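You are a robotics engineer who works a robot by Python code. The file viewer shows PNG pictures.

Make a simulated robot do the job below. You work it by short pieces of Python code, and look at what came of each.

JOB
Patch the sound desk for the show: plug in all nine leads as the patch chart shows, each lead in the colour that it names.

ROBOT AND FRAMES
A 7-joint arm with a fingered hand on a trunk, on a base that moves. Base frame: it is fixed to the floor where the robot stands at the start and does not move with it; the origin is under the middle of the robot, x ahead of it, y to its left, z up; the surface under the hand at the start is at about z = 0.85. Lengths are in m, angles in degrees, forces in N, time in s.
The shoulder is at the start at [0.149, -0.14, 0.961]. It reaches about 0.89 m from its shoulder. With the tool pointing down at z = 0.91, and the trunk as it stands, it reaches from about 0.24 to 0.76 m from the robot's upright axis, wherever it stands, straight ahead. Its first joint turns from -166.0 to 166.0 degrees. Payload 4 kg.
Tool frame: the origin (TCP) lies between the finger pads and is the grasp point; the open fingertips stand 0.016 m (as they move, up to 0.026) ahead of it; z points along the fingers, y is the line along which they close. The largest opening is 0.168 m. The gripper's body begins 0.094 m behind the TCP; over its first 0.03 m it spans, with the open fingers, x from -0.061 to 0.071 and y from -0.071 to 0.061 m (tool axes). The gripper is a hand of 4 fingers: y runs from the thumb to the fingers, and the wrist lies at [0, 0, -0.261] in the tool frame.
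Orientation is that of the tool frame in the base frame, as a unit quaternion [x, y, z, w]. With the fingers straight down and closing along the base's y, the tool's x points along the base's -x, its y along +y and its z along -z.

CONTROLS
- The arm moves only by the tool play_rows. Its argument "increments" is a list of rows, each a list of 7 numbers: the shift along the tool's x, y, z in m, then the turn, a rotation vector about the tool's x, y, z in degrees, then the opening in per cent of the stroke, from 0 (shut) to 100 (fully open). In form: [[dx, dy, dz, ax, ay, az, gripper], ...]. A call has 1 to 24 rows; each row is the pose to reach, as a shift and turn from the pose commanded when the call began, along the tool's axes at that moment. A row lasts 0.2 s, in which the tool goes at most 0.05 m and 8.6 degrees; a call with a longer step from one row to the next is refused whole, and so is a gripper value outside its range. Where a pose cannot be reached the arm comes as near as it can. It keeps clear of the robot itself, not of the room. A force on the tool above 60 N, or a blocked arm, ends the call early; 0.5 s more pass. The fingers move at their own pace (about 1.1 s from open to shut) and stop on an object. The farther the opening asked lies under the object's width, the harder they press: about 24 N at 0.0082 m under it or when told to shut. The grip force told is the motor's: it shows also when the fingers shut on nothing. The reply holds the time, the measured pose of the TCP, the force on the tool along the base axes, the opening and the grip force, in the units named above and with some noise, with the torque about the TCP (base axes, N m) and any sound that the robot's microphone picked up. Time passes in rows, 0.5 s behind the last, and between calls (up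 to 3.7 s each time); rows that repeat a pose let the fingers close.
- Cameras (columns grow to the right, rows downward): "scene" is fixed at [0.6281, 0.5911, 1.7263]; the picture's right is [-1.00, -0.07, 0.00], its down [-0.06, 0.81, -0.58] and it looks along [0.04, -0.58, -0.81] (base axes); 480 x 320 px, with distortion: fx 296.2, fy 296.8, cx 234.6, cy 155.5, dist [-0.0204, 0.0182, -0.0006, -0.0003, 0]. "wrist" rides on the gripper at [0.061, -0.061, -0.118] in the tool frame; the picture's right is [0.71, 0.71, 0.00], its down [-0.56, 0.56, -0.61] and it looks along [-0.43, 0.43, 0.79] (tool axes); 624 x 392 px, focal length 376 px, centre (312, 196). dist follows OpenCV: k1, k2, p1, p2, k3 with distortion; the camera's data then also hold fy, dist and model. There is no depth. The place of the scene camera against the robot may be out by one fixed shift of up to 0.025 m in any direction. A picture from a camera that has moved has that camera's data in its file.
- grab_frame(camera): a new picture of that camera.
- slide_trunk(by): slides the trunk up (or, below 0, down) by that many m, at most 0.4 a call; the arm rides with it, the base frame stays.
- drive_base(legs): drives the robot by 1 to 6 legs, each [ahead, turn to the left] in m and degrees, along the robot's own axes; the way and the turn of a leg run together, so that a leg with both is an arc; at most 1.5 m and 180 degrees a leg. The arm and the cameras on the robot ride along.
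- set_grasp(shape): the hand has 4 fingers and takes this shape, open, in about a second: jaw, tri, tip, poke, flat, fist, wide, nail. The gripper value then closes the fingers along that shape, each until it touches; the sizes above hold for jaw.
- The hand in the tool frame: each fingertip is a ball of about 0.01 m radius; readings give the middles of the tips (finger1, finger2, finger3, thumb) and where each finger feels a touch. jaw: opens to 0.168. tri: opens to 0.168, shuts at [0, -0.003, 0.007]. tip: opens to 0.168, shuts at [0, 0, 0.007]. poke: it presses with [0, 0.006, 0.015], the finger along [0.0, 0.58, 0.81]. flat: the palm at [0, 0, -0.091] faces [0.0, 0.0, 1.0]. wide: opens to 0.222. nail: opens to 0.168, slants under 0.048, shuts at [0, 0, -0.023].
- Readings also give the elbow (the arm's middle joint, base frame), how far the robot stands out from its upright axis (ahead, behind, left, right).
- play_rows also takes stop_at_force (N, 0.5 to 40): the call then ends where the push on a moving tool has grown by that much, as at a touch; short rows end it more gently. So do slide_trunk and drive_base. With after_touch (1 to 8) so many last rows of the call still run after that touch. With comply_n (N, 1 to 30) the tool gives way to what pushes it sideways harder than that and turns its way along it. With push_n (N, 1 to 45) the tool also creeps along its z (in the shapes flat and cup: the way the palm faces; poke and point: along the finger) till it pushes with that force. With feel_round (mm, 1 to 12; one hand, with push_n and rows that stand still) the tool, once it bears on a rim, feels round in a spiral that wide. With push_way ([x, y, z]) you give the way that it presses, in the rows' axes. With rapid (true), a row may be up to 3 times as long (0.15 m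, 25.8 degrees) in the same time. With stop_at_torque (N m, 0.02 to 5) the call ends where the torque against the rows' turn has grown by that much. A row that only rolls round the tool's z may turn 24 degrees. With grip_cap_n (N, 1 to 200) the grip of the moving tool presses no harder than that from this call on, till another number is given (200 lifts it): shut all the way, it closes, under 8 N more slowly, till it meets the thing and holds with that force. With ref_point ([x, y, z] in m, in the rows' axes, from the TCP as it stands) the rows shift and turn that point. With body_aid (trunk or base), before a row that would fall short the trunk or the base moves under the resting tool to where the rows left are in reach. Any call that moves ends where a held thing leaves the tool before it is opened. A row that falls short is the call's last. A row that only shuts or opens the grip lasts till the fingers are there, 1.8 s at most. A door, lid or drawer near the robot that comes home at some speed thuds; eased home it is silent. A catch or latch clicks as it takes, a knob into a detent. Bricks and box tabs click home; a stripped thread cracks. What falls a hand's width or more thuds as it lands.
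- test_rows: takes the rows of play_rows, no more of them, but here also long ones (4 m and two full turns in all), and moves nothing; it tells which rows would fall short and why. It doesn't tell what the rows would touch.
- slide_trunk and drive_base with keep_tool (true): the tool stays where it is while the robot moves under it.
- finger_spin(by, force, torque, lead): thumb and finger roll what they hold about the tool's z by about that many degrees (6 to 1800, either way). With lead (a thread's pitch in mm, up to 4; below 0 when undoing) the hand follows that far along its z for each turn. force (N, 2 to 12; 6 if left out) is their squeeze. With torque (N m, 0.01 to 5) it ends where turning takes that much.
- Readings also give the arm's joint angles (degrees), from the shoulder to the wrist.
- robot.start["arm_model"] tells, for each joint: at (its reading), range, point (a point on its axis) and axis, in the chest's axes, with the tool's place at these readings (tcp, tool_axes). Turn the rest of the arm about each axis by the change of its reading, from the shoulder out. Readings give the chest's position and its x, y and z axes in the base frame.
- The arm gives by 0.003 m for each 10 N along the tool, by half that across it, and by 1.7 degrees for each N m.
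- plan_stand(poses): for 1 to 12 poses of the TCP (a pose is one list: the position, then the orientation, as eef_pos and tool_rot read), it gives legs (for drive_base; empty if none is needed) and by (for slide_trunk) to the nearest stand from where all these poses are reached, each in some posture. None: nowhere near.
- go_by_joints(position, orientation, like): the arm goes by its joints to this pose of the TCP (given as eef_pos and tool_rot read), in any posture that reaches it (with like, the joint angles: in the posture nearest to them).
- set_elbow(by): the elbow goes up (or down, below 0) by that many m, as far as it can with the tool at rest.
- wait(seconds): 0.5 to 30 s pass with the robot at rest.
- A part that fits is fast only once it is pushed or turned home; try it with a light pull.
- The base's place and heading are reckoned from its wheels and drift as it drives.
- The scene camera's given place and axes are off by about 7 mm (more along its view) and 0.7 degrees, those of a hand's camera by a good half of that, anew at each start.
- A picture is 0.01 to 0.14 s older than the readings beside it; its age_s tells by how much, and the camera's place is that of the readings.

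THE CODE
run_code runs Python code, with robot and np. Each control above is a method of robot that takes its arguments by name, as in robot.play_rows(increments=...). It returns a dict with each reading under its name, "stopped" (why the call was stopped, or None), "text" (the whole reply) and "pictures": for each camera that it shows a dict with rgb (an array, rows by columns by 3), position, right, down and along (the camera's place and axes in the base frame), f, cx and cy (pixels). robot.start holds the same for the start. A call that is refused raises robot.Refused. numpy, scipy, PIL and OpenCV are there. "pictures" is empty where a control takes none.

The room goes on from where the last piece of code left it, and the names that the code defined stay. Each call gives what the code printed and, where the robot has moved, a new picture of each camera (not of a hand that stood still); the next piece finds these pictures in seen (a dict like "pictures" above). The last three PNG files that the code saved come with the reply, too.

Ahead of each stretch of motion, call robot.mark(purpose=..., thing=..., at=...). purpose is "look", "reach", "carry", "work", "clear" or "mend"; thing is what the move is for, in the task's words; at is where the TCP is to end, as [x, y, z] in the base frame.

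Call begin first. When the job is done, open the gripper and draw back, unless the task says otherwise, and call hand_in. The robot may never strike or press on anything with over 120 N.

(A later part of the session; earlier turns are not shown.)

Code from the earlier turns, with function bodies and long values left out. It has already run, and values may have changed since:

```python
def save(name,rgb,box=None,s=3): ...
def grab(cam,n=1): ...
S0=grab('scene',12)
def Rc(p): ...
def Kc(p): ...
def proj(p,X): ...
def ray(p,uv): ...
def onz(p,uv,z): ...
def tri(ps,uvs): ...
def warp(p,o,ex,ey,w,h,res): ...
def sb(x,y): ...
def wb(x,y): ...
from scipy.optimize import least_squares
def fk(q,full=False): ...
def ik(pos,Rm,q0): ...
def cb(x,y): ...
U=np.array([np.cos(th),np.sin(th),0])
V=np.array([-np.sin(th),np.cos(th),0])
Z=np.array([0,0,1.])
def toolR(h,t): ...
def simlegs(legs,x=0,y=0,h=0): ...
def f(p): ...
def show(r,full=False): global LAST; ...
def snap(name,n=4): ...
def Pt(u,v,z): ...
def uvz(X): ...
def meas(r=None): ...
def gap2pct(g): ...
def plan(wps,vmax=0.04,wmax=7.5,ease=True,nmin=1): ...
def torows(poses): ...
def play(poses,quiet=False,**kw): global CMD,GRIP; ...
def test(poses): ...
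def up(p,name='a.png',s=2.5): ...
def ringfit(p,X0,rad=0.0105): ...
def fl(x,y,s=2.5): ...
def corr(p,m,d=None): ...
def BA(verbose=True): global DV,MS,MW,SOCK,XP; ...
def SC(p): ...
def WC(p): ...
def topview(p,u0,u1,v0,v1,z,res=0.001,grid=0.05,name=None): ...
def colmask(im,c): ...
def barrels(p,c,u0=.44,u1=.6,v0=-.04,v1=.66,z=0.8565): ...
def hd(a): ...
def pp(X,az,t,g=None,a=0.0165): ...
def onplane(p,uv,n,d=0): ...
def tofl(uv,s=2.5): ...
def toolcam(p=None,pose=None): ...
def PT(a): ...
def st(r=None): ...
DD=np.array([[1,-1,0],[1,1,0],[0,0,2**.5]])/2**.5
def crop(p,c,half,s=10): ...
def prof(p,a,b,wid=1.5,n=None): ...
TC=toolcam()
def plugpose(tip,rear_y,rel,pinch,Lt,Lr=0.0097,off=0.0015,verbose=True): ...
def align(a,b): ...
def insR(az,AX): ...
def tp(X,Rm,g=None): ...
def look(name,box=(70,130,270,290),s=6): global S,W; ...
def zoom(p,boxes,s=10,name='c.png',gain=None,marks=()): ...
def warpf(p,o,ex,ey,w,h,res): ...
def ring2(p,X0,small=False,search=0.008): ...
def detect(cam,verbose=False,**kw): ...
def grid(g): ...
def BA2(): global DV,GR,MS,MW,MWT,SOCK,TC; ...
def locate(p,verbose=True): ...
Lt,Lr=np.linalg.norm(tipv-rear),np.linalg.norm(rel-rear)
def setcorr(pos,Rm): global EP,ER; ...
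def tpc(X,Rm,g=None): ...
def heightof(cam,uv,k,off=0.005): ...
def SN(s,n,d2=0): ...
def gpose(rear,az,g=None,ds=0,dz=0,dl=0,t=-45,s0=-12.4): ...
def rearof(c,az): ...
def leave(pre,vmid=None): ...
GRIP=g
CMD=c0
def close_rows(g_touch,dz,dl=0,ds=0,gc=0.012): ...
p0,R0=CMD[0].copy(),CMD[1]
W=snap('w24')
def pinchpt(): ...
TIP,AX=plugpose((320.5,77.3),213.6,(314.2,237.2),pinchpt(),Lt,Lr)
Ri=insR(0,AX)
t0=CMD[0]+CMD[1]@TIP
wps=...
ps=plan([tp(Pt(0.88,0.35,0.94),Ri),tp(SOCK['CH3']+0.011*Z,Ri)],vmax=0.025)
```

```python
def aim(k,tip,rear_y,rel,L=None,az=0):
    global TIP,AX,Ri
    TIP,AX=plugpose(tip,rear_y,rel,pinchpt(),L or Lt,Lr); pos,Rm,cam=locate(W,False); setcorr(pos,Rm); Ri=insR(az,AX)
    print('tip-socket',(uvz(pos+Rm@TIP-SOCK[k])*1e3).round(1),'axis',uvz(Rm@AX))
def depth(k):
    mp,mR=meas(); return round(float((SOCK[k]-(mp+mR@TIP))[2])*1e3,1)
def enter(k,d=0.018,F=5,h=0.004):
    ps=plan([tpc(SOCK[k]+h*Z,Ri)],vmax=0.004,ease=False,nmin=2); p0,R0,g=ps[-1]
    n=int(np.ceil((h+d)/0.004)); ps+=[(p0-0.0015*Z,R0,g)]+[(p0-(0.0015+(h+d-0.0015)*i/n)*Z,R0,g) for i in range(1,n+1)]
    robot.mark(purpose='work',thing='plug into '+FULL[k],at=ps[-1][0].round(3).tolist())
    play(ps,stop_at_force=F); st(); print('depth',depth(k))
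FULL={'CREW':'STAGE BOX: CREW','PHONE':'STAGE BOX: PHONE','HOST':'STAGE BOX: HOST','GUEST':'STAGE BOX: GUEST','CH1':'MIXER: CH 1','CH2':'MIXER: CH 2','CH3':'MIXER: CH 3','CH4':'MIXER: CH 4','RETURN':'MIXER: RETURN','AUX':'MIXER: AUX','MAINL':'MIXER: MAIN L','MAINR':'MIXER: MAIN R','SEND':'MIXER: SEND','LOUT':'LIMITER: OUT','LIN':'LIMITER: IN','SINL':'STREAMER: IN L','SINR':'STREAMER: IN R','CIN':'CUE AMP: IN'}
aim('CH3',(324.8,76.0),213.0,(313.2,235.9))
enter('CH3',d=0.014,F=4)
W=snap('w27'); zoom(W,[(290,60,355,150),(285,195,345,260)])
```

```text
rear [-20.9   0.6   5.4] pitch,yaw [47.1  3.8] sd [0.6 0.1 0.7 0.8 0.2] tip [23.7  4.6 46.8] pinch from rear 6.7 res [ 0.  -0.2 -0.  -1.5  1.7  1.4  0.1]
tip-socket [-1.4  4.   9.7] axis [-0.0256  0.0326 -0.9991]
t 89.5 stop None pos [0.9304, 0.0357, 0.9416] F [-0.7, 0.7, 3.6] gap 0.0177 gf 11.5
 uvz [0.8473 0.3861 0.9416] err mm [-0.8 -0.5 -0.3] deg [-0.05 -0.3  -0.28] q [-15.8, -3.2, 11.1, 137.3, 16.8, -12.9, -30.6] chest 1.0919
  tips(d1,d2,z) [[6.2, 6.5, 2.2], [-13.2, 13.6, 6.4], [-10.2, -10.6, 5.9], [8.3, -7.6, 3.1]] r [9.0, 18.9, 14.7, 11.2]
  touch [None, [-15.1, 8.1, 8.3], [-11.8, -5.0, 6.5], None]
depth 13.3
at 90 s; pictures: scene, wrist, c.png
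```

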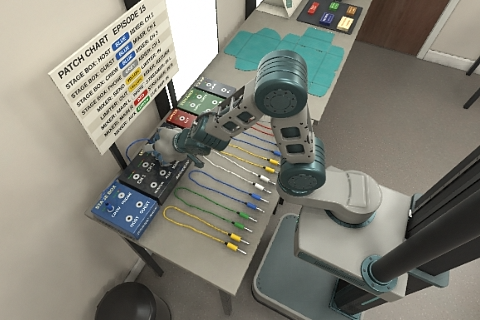

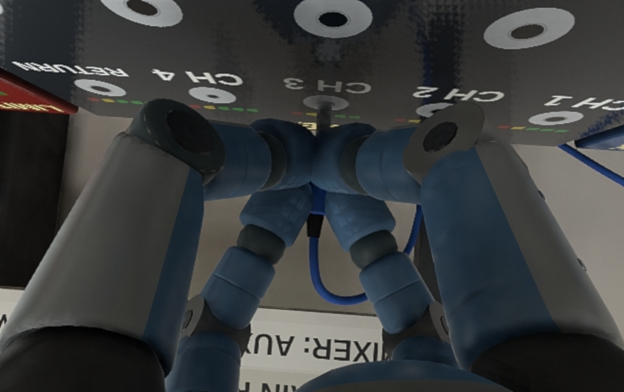

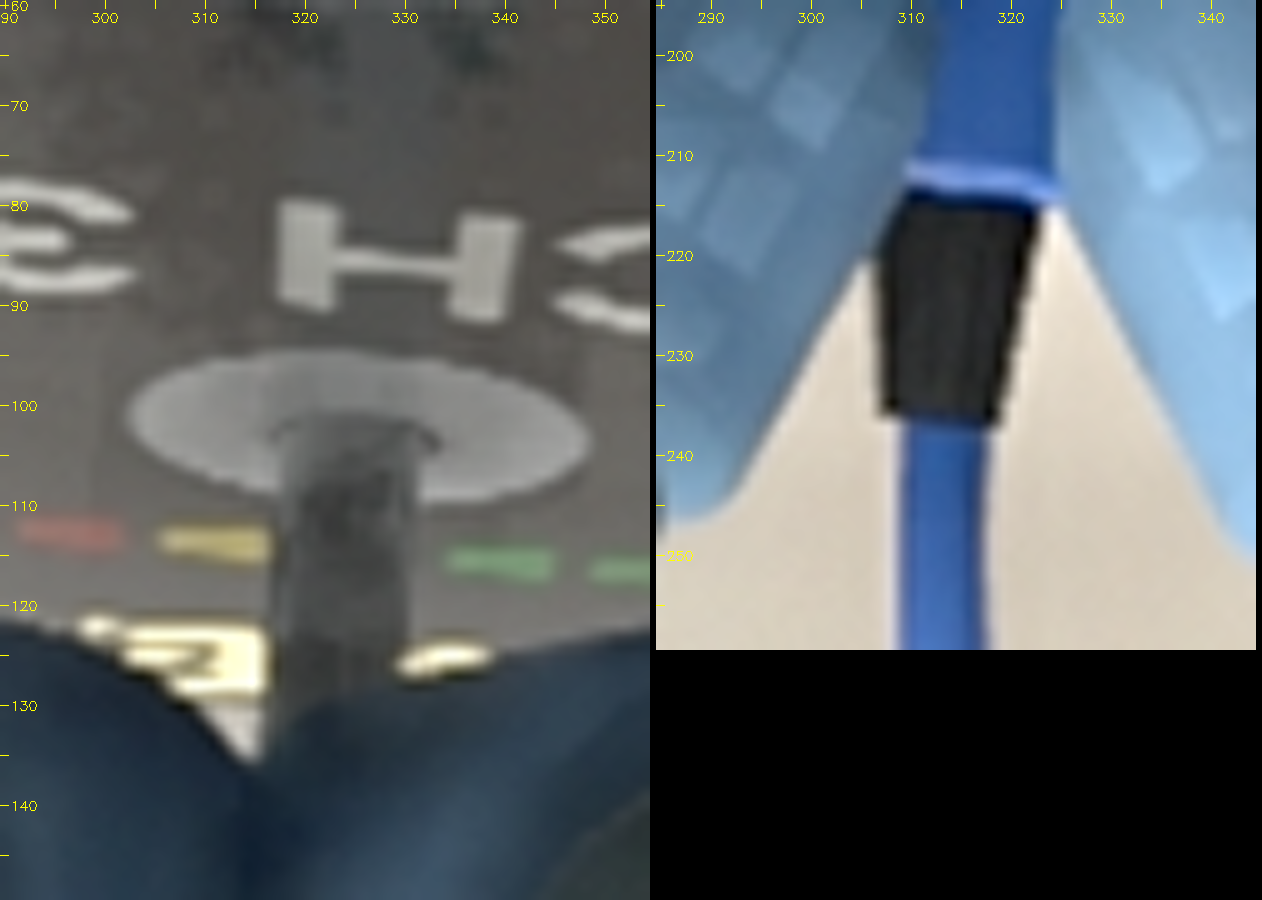

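```python
def shove(k,d,F=14,cap=24,hold=2):
    p0,R0=CMD[0].copy(),CMD[1]; g=gap2pct(0.004); n=int(np.ceil(d/0.003))
    ps=[(p0,R0,g)]*hold+[(p0-d*i/n*Z,R0,g) for i in range(1,n+1)]
    play(ps,stop_at_force=F,grip_cap_n=cap); st(); print('depth',depth(k))
shove('CH3',0.024)
W=snap('w28'); up(W,s=2); zoom(W,[(285,195,345,260)],s=8)
```

```text
t 98.8 stop None pos [0.9315, 0.0362, 0.9239] F [-1.9, 0.9, 13.3] gap 0.017 gf 23.5
 uvz [0.8481 0.387  0.9239] err mm [0.  0.4 6. ] deg [-0.38 -0.99 -0.21] q [-16.2, -3.0, 15.7, 137.6, 17.5, -18.3, -28.8] chest 1.0899
  tips(d1,d2,z) [[5.2, 4.7, 1.9], [-12.3, 12.0, 6.1], [-8.8, -9.5, 4.2], [7.3, -7.1, 2.7]] r [7.0, 17.2, 13.0, 10.2]
  touch [None, [-13.9, 7.1, 7.4], [-12.1, -4.2, 9.5], None]
   heard snap
depth 30.8
at 99 s; pictures: scene, wrist, a.png, c.png
```

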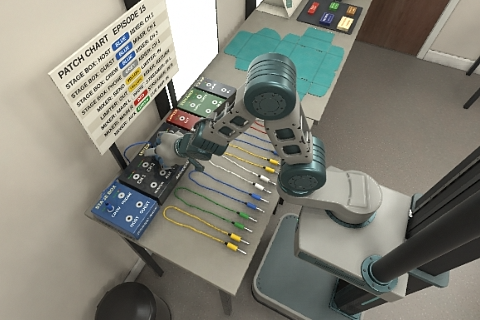

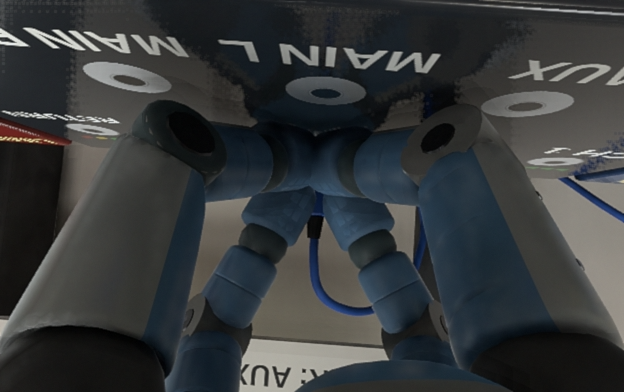

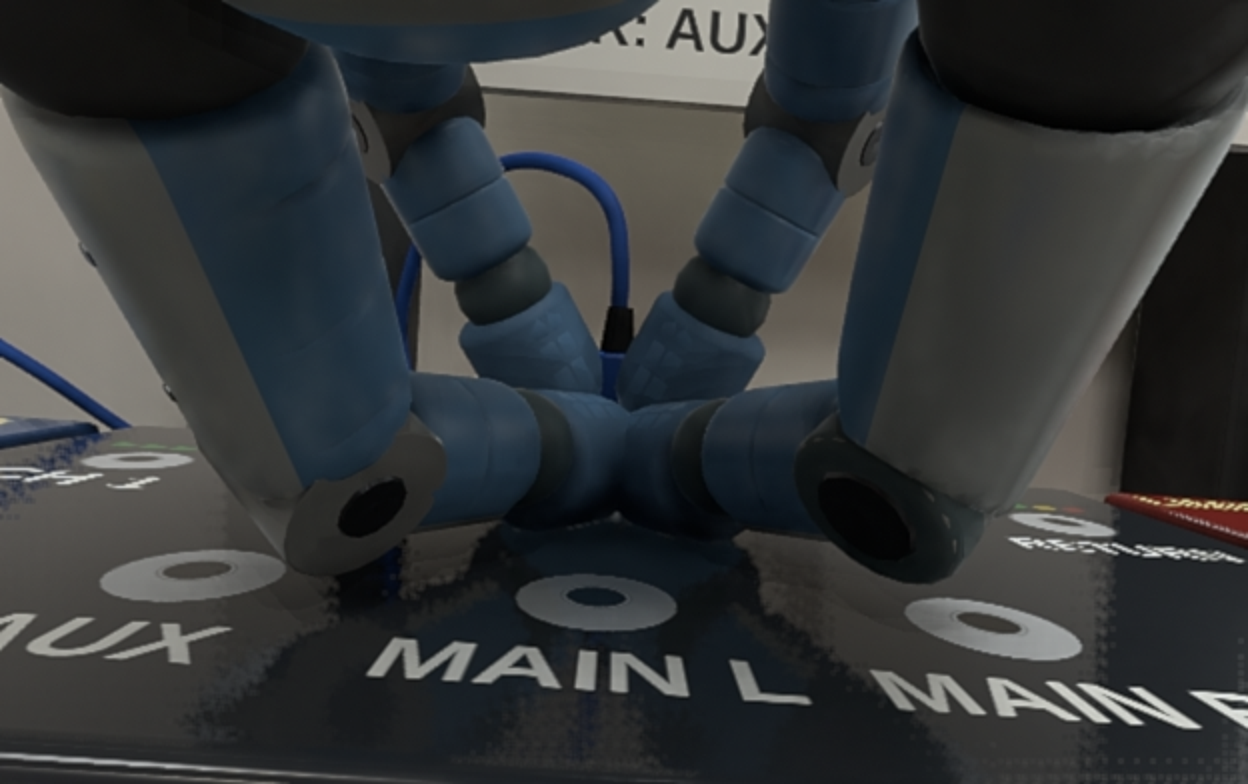

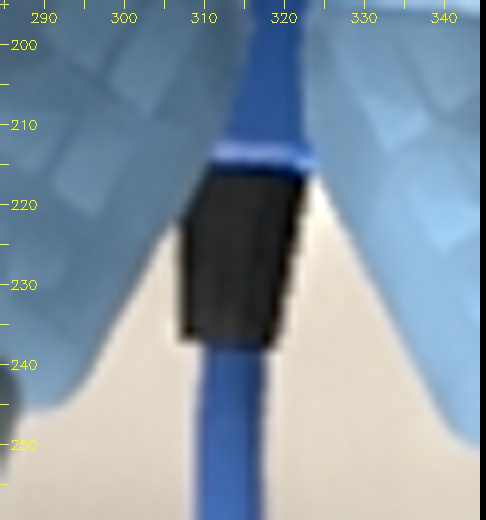

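```python
def tug(k,extra=0.0015):
    mp,mR=meas(); e=float((mp-CMD[0])[2]); F=LAST['wrist_force'][2]
    up_=min(e+0.0005,F/2.1e3+0.0008)+extra
    robot.mark(purpose='work',thing='light pull on the plug in '+FULL[k],at=mp.round(3).tolist())
    p0,R0=CMD[0].copy(),CMD[1]
    play([(p0+up_*.6*Z,R0,GRIP),(p0+up_*Z,R0,GRIP)]); st(); print('depth',depth(k))
tug('CH3')
S=grab('scene',8); topview(SC(S),.4,.95,-.06,.7,.8565,0.0006,name='a.png');
```

```text
t 99.8 stop None pos [0.9313, 0.0371, 0.9236] F [1.6, -0.5, -1.1] gap 0.0168 gf 23.9
 uvz [0.8476 0.3877 0.9236] err mm [-0.5  1.2 -2.3] deg [-0.22 -0.06 -0.22] q [-16.0, -3.1, 14.8, 137.4, 17.2, -16.5, -29.4] chest 1.0916
  tips(d1,d2,z) [[5.2, 4.7, 1.9], [-12.3, 12.0, 6.1], [-8.8, -9.5, 4.2], [7.3, -7.1, 2.7]] r [7.0, 17.2, 13.0, 10.2]
  touch [None, [-14.2, 6.9, 7.2], [-12.0, -4.4, 10.0], None]
depth 31.4
at 100 s; pictures: scene, wrist, a.png
```

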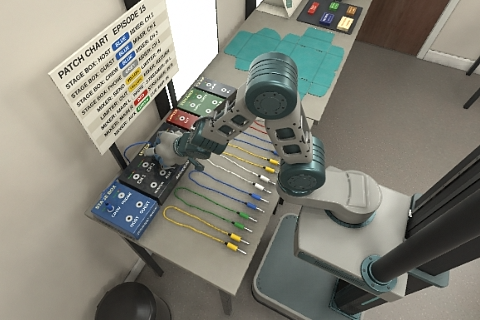

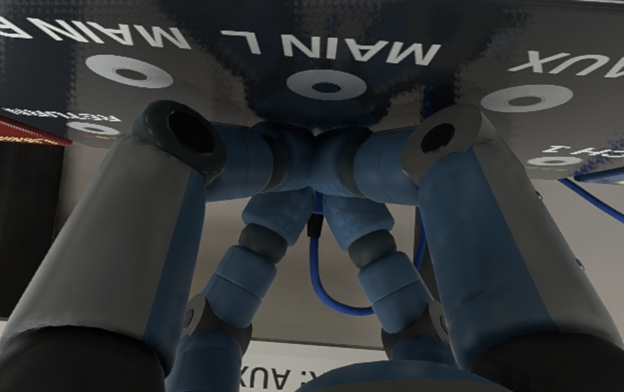

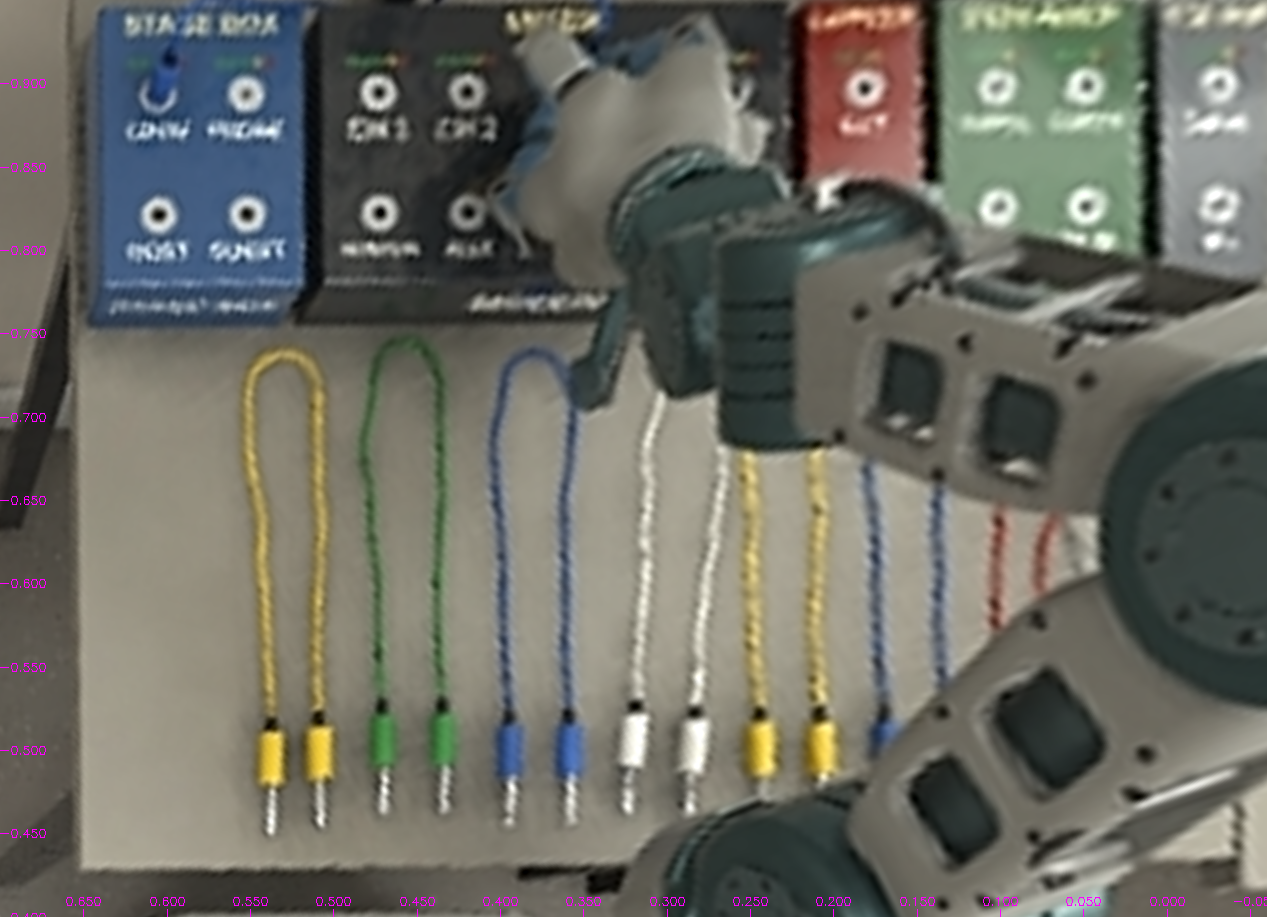

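```python
def chain(first,wps,**kw):
    global CMD,GRIP
    c0,g0=list(CMD),GRIP; CMD=[first[-1][0],first[-1][1]]; GRIP=first[-1][2]; ps=first+plan(wps,**kw); CMD,GRIP=c0,g0; return ps
def go_next(pre,what,prev,gopen=0.034,zmid=1.0,check=True):
    p0,R0=CMD; a=uvz(p0); b=uvz(pre[0]); g=gap2pct(gopen)
    h0=R0[:,2].copy(); h0[2]=0; h0/=np.linalg.norm(h0); az0=np.degrees(np.arctan2(h0@V,h0@U))
    h1=-pre[1][:,2].copy(); h1[2]=0; az1=np.degrees(np.arctan2(h1@V,h1@U))
    mix=lambda f:(a[0]+(b[0]-a[0])*f,a[1]+(b[1]-a[1])*f)
    first=[(p0-0.001*Z,R0,g),(p0+0.002*Z-0.002*h0,R0,g),(p0+0.014*Z-0.008*h0,R0,g)]
    wps=[(p0+0.05*Z-0.035*h0,R0,g),(Pt(*mix(.5),zmid),toolR(hd((az0+az1)/2),6),pre[2]),(Pt(*mix(.9),b[2]+0.035),toolR(hd(az1),-37),pre[2]),pre]
    ps=chain(first,wps)
    r=robot.test_rows(increments=torows([ps[i] for i in np.unique(np.linspace(0,len(ps)-1,min(24,len(ps))).round().astype(int))]))
    if check and not r['text'].startswith('every row'): print(r['text']); return False
    robot.mark(purpose='reach',thing=what+' (after letting go at '+prev+')',at=pre[0].round(3).tolist())
    play(ps); st(); return True
topview(SC(S0),.44,.56,-.06,.12,.8555,0.0002,0.02,name='c.png')
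pre=gpose(rearof((0.492,0.0205),12),12,0.0225,ds=0.010,dz=0.015)
go_next(pre,'grey lead, first plug','MIXER: CH 3'); look('w29',(70,60,330,290),5)
```

```text
t 106.8 stop None pos [0.4744, -0.1674, 0.8936] F [0.0, -0.2, 0.2] gap 0.0233 gf 0.1
 uvz [0.5024 0.0251 0.8936] err mm [-2.1  2.   1. ] deg [ 0.16  0.16 -0.16] q [26.3, -8.8, 32.2, 119.7, 46.3, 61.4, -109.3] chest 1.0914
  tips(d1,d2,z) [[15.3, 14.9, 6.0], [-14.0, 14.6, 6.7], [-14.1, -14.1, 5.9], [15.1, -14.1, 7.0]] r [21.4, 20.2, 20.0, 20.7]
at 107 s; pictures: scene, wrist, c.png, a.png, b.png
```

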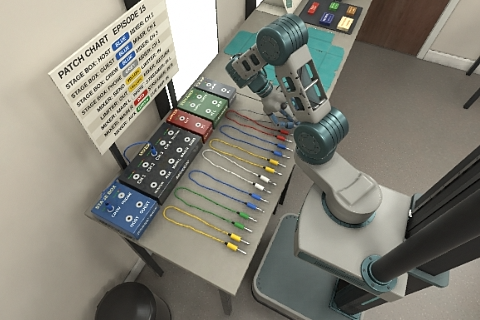

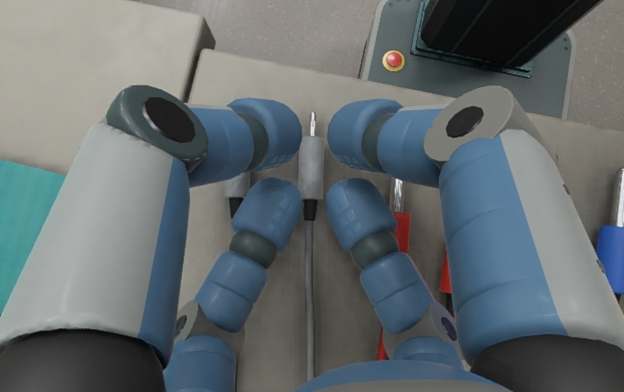

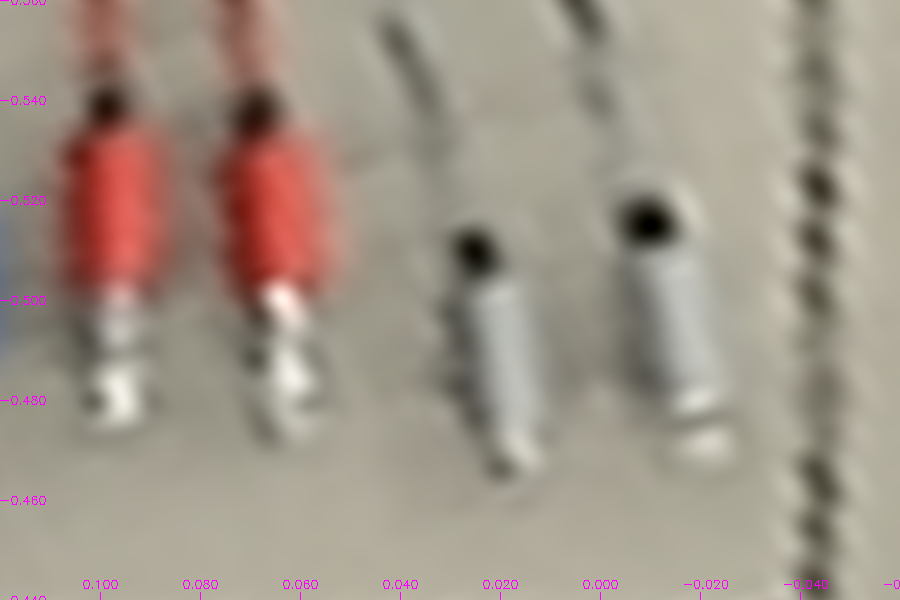

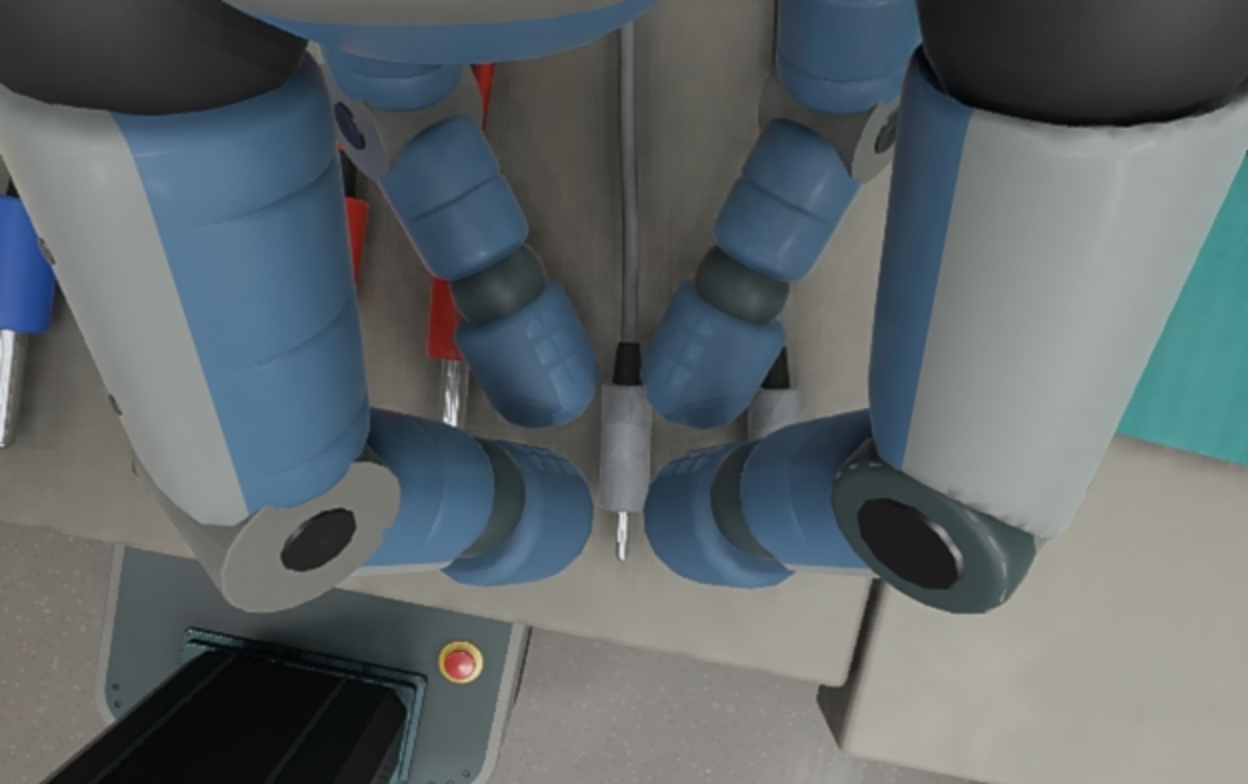

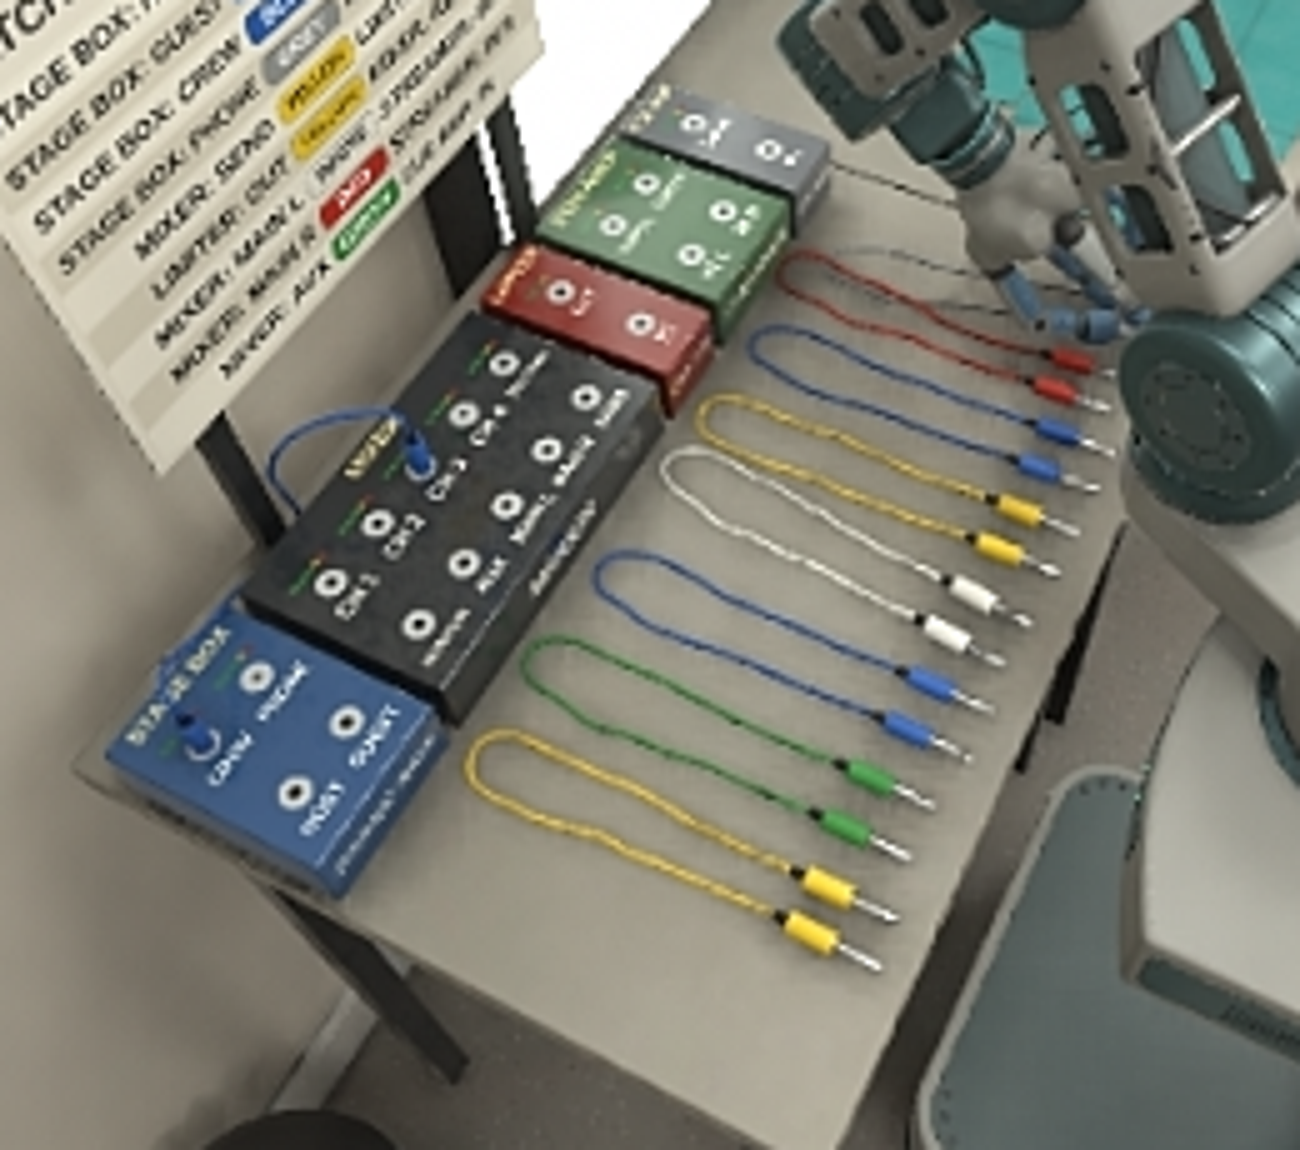

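```python
def lying(rear,tip,D=0.0135,zb=0.85):
    wc=toolcam(W,CMD); a=onz(wc,[fl(*rear,s=2)],zb+D/2+0.005)[0]; b=onz(wc,[fl(*tip,s=2)],zb+D/2)[0]; d=a-b
    az=float(np.degrees(np.arctan2(d@V,d@U))); print('rear',uvz(a)[:2],'az',round(az,1),'len',round(float(np.linalg.norm(d[:2])),4)); return uvz(a)[:2],az
def descend(rear,az,g,F=2.5,ds0=0.004,dl=0,s0=-12.4):
    zt=0.0105+((0.01+g/2)/2**.5+0.0068)/2**.5-0.0276; sc=(0.0246-g)/4
    kw=dict(dl=dl,s0=s0)
    wps=[gpose(rear,az,g,ds=ds0-sc,dz=zt+0.004,**kw),gpose(rear,az,g,ds=-sc,dz=zt+0.002,**kw)]
    ps=plan(wps,vmax=0.005,ease=False); p0,R0,gg=ps[-1]; ps+=[(p0-0.002*i*Z,R0,gg) for i in range(1,4)]
    play(ps,stop_at_force=F); st()
rear,az=lying((627,384),(622.5,560),0.0118)
descend(rear,az,0.0225)
W=snap('w30'); zoom(W,[(285,90,345,175),(285,185,345,260)])
```

```text
rear [0.5085 0.0223] az 11.0 len 0.0443
t 108.7 stop stopped in row 7: the force on the tool changed by as much as was asked; the commanded pose now lies on the row's line, as far along as the tool got pos [0.4654, -0.1699, 0.8767] F [-0.2, 0.5, 2.0] gap 0.0234 gf 0.0
stopped in row 7: the force on the tool changed by as much as was asked; the commanded pose now lies on the row's line, as far along as the tool got
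 uvz [0.4951 0.0194 0.8767] err mm [0. 0. 0.] deg [0. 0. 0.] q [27.0, -7.4, 34.6, 120.4, 43.1, 58.4, -106.2] chest 1.0914
  tips(d1,d2,z) [[15.3, 14.9, 6.0], [-14.0, 14.6, 6.7], [-14.1, -14.1, 5.9], [15.1, -14.1, 7.0]] r [21.4, 20.2, 20.0, 20.7]
  touch [None, [-18.2, 9.1, 15.8], [-18.5, -9.5, 16.5], None]
   stopped in row 7 the force on the tool changed by as much as was asked; the commanded pose now lies on the row's line, as far along as the tool got
at 109 s; pictures: scene, wrist, c.png
```

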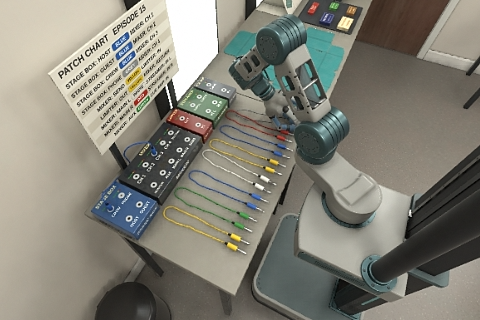

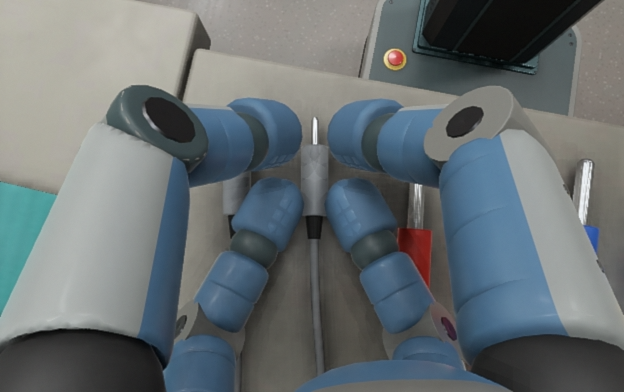

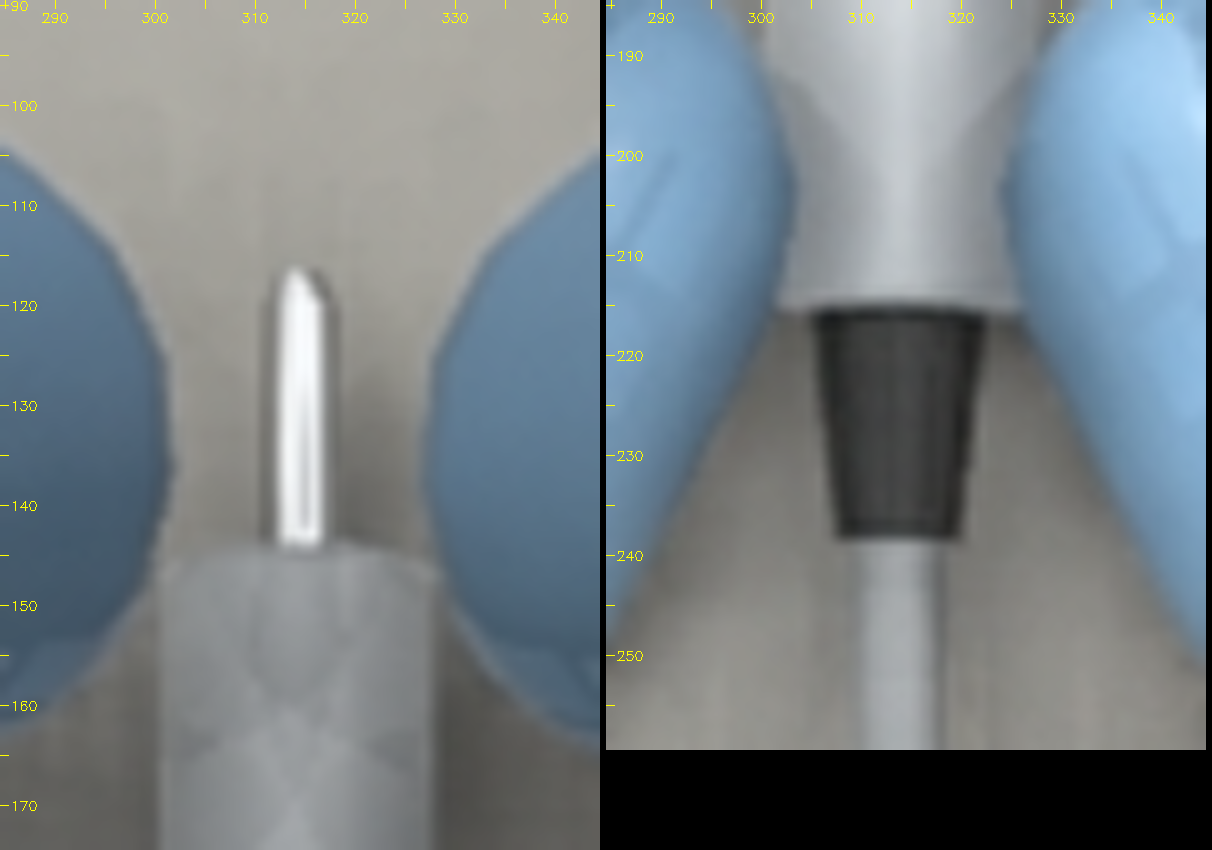

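```python
def lengths(tip,rear_y,rel_y,D):
    mp,mR=meas(); n=mR.T@Z; t=LAST['touch']; h0=np.mean([np.array(x)@n for x in t if isinstance(x,(list,tuple))]); r=D/2
    a=onplane(TC,[tip],n,h0+r)[0]; b=onplane(TC,[(314,rear_y)],n,h0+r+0.005)[0]-0.005*n; c=onplane(TC,[(314,rel_y)],n,h0+r+0.0025)[0]-0.0025*n
    print('table z',round(mp[2]+h0,4),'L',np.linalg.norm(a-b).round(4),np.linalg.norm(c-b).round(4)); return np.linalg.norm(a-b)
Lg=lengths((314.5,115.5),215.1,238.3,0.012)
def shut(dz=-0.0008,g=0.008):
    p0,R0=CMD[0].copy(),CMD[1]
    play([(p0+dz*Z,R0,gap2pct(g))]*4,grip_cap_n=12); st()
shut(g=0.006)
W=snap('w31'); zoom(W,[(290,90,345,150),(285,185,345,260)])
```

```text
table z 0.8523 L 0.0446 0.0096
t 114.4 stop None pos [0.4654, -0.17, 0.8765] F [-0.2, -0.2, 0.3] gap 0.0132 gf 11.9
 uvz [0.4951 0.0193 0.8765] err mm [ 0.  -0.1  0.6] deg [0. 0. 0.] q [27.0, -7.4, 34.6, 120.4, 43.1, 58.4, -106.2] chest 1.0914
  tips(d1,d2,z) [[7.1, 7.1, 3.4], [-10.4, 9.8, 4.9], [-9.8, -10.0, 5.3], [6.8, -7.2, 4.5]] r [10.1, 14.3, 14.0, 9.9]
  touch [None, [-12.5, 5.7, 10.4], [-11.7, -5.1, 10.7], None]
   mean force [0.01, -0.1, 0.69]
at 115 s; pictures: scene, wrist, c.png
```

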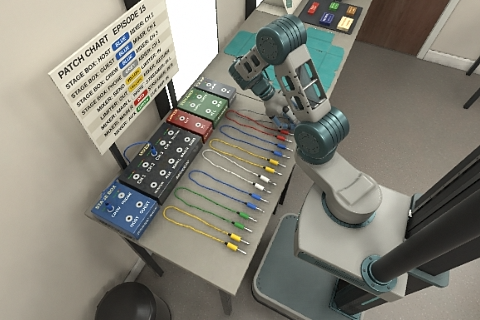

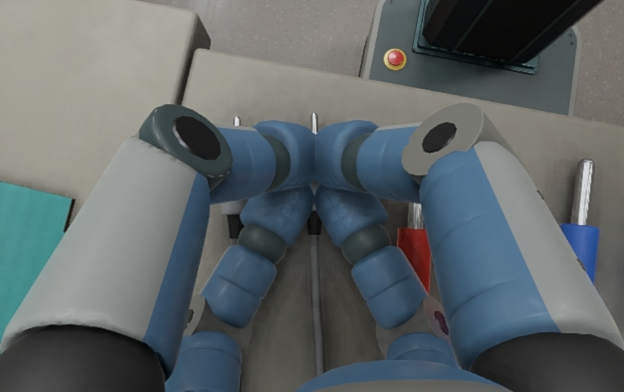

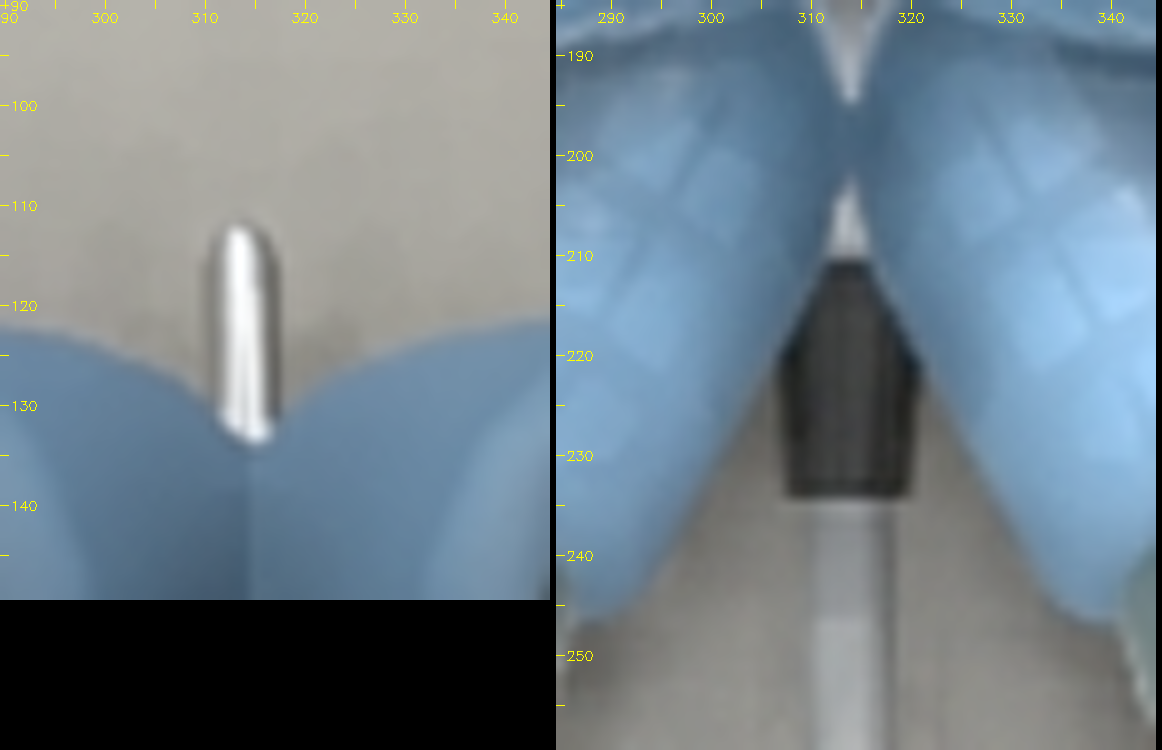

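```python
def plugpose(tip,rear_y,rel,pinch,Lt,Lr=0.0097,off=0.0015,verbose=True,sp=15,p0=45):
    def model(x):
        o=np.array([x[0],x[1],x[2]])*1e-3; a=np.radians(x[3]); b=np.radians(x[4])
        ax=np.array([np.sin(a)*np.cos(b),np.sin(b),np.cos(a)*np.cos(b)]); nu=np.array([np.cos(a),0,-np.sin(a)])
        return o,ax,nu
    def f(x):
        o,ax,nu=model(x); pts=np.array([o+Lt*ax,o+0.005*nu,o-Lr*ax+0.0025*nu])@DD; uv=proj(TC,pts)
        r=[(uv[0,0]-tip[0])/.3,(uv[0,1]-tip[1])/.3,(uv[2,0]-rel[0])/.4]
        r+=[(uv[1,1]-rear_y)/.4 if rear_y else 0,(uv[2,1]-rel[1])/.4]
        r+=[((np.array(pinch)*1e-3-o)@nu-off)/0.0007,(x[3]-p0)/sp]
        return np.array(r)
    s=least_squares(f,[-20,0,2,45,0]); o,ax,nu=model(s.x); sd=np.sqrt(np.diag(np.linalg.inv(s.jac.T@s.jac)))
    if verbose: print('rear',s.x[:3].round(1),'pitch,yaw',s.x[3:].round(1),'sd',sd.round(1),'tip',((o+Lt*ax)*1e3).round(1),'pinch from rear',round((np.array(pinch)*1e-3-o)@ax*1e3,1),'res',s.fun.round(1))
    return DD.T@(o+Lt*ax),DD.T@ax
Lr=0.0098
TIP,AX=plugpose((313.8,111.2),210.3,(313.6,234.2),pinchpt(),Lg,Lr,off=0.002,sp=2)
def carry(k,mids=None,az=0,hov=0.011,what='',lift=0.035,vmax=0.035,last=True):
    global Ri
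    Ri=insR(az,AX); t0=CMD[0]+CMD[1]@TIP; a=uvz(t0); b=uvz(SOCK[k])
    h1=-CMD[1][:,2].copy(); h1[2]=0; h1/=np.linalg.norm(h1); az0=np.degrees(np.arctan2(h1@V,h1@U))
    wps=[tp(t0+lift*Z+0.004*h1,toolR(hd(az0),-41))]
    if mids is None:
        f=lambda w:(a[0]+(b[0]-a[0])*w,a[1]+(b[1]-a[1])*w)
        mids=[(*f(.35),0.945,-5),(*f(.75),0.95,33)]
    for u,v,z,t in mids:
        w=min(1,(t+45)/80); wps.append(tp(Pt(u,v,z),toolR(hd(az0+(az-az0)*w),t) if t<44 else Ri))
    if last: wps.append(tp(SOCK[k]+hov*Z,Ri))
    ps=plan(wps,vmax=vmax)
    r=robot.test_rows(increments=torows([ps[i] for i in np.unique(np.linspace(0,len(ps)-1,min(24,len(ps))).round().astype(int))]))
    if not r['text'].startswith('every row'): print(r['text']); return
    robot.mark(purpose='carry',thing=what+' to '+FULL[k],at=(SOCK[k]+hov*Z-Ri@TIP).round(3).tolist())
    play(ps); st()
carry('CH4',hov=0.009,what='grey lead, first plug',vmax=0.03)
look('w32',(70,60,330,290),5); zoom(W,[(290,70,345,150),(290,190,340,255)])
```

```text
rear [-20.    0.    5.4] pitch,yaw [44.6 -0.2] sd [0.5 0.1 0.6 0.8 0.2] tip [11.3 -0.1 37.2] pinch from rear 9.2 res [ 0.  -0.  -0.   0.1 -0.1  0.  -0.2]
t 121.0 stop None pos [0.915, -0.0076, 0.9486] F [0.9, 0.0, 0.0] gap 0.0128 gf 12.1
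 uvz [0.8495 0.3402 0.9486] err mm [ 1.8  0.  -0.4] deg [ 0.01 -0.02  0.06] q [-12.2, 7.7, 7.3, 137.1, 3.1, -9.0, -41.1] chest 1.0914
  tips(d1,d2,z) [[7.1, 7.1, 3.4], [-10.4, 9.8, 4.9], [-9.3, -9.1, 5.1], [6.8, -7.2, 4.5]] r [10.1, 14.3, 13.0, 9.9]
  touch [None, [-13.3, 5.5, 13.3], [-11.4, -5.3, 12.1], None]
at 122 s; pictures: scene, wrist, a.png, b.png, c.png
```

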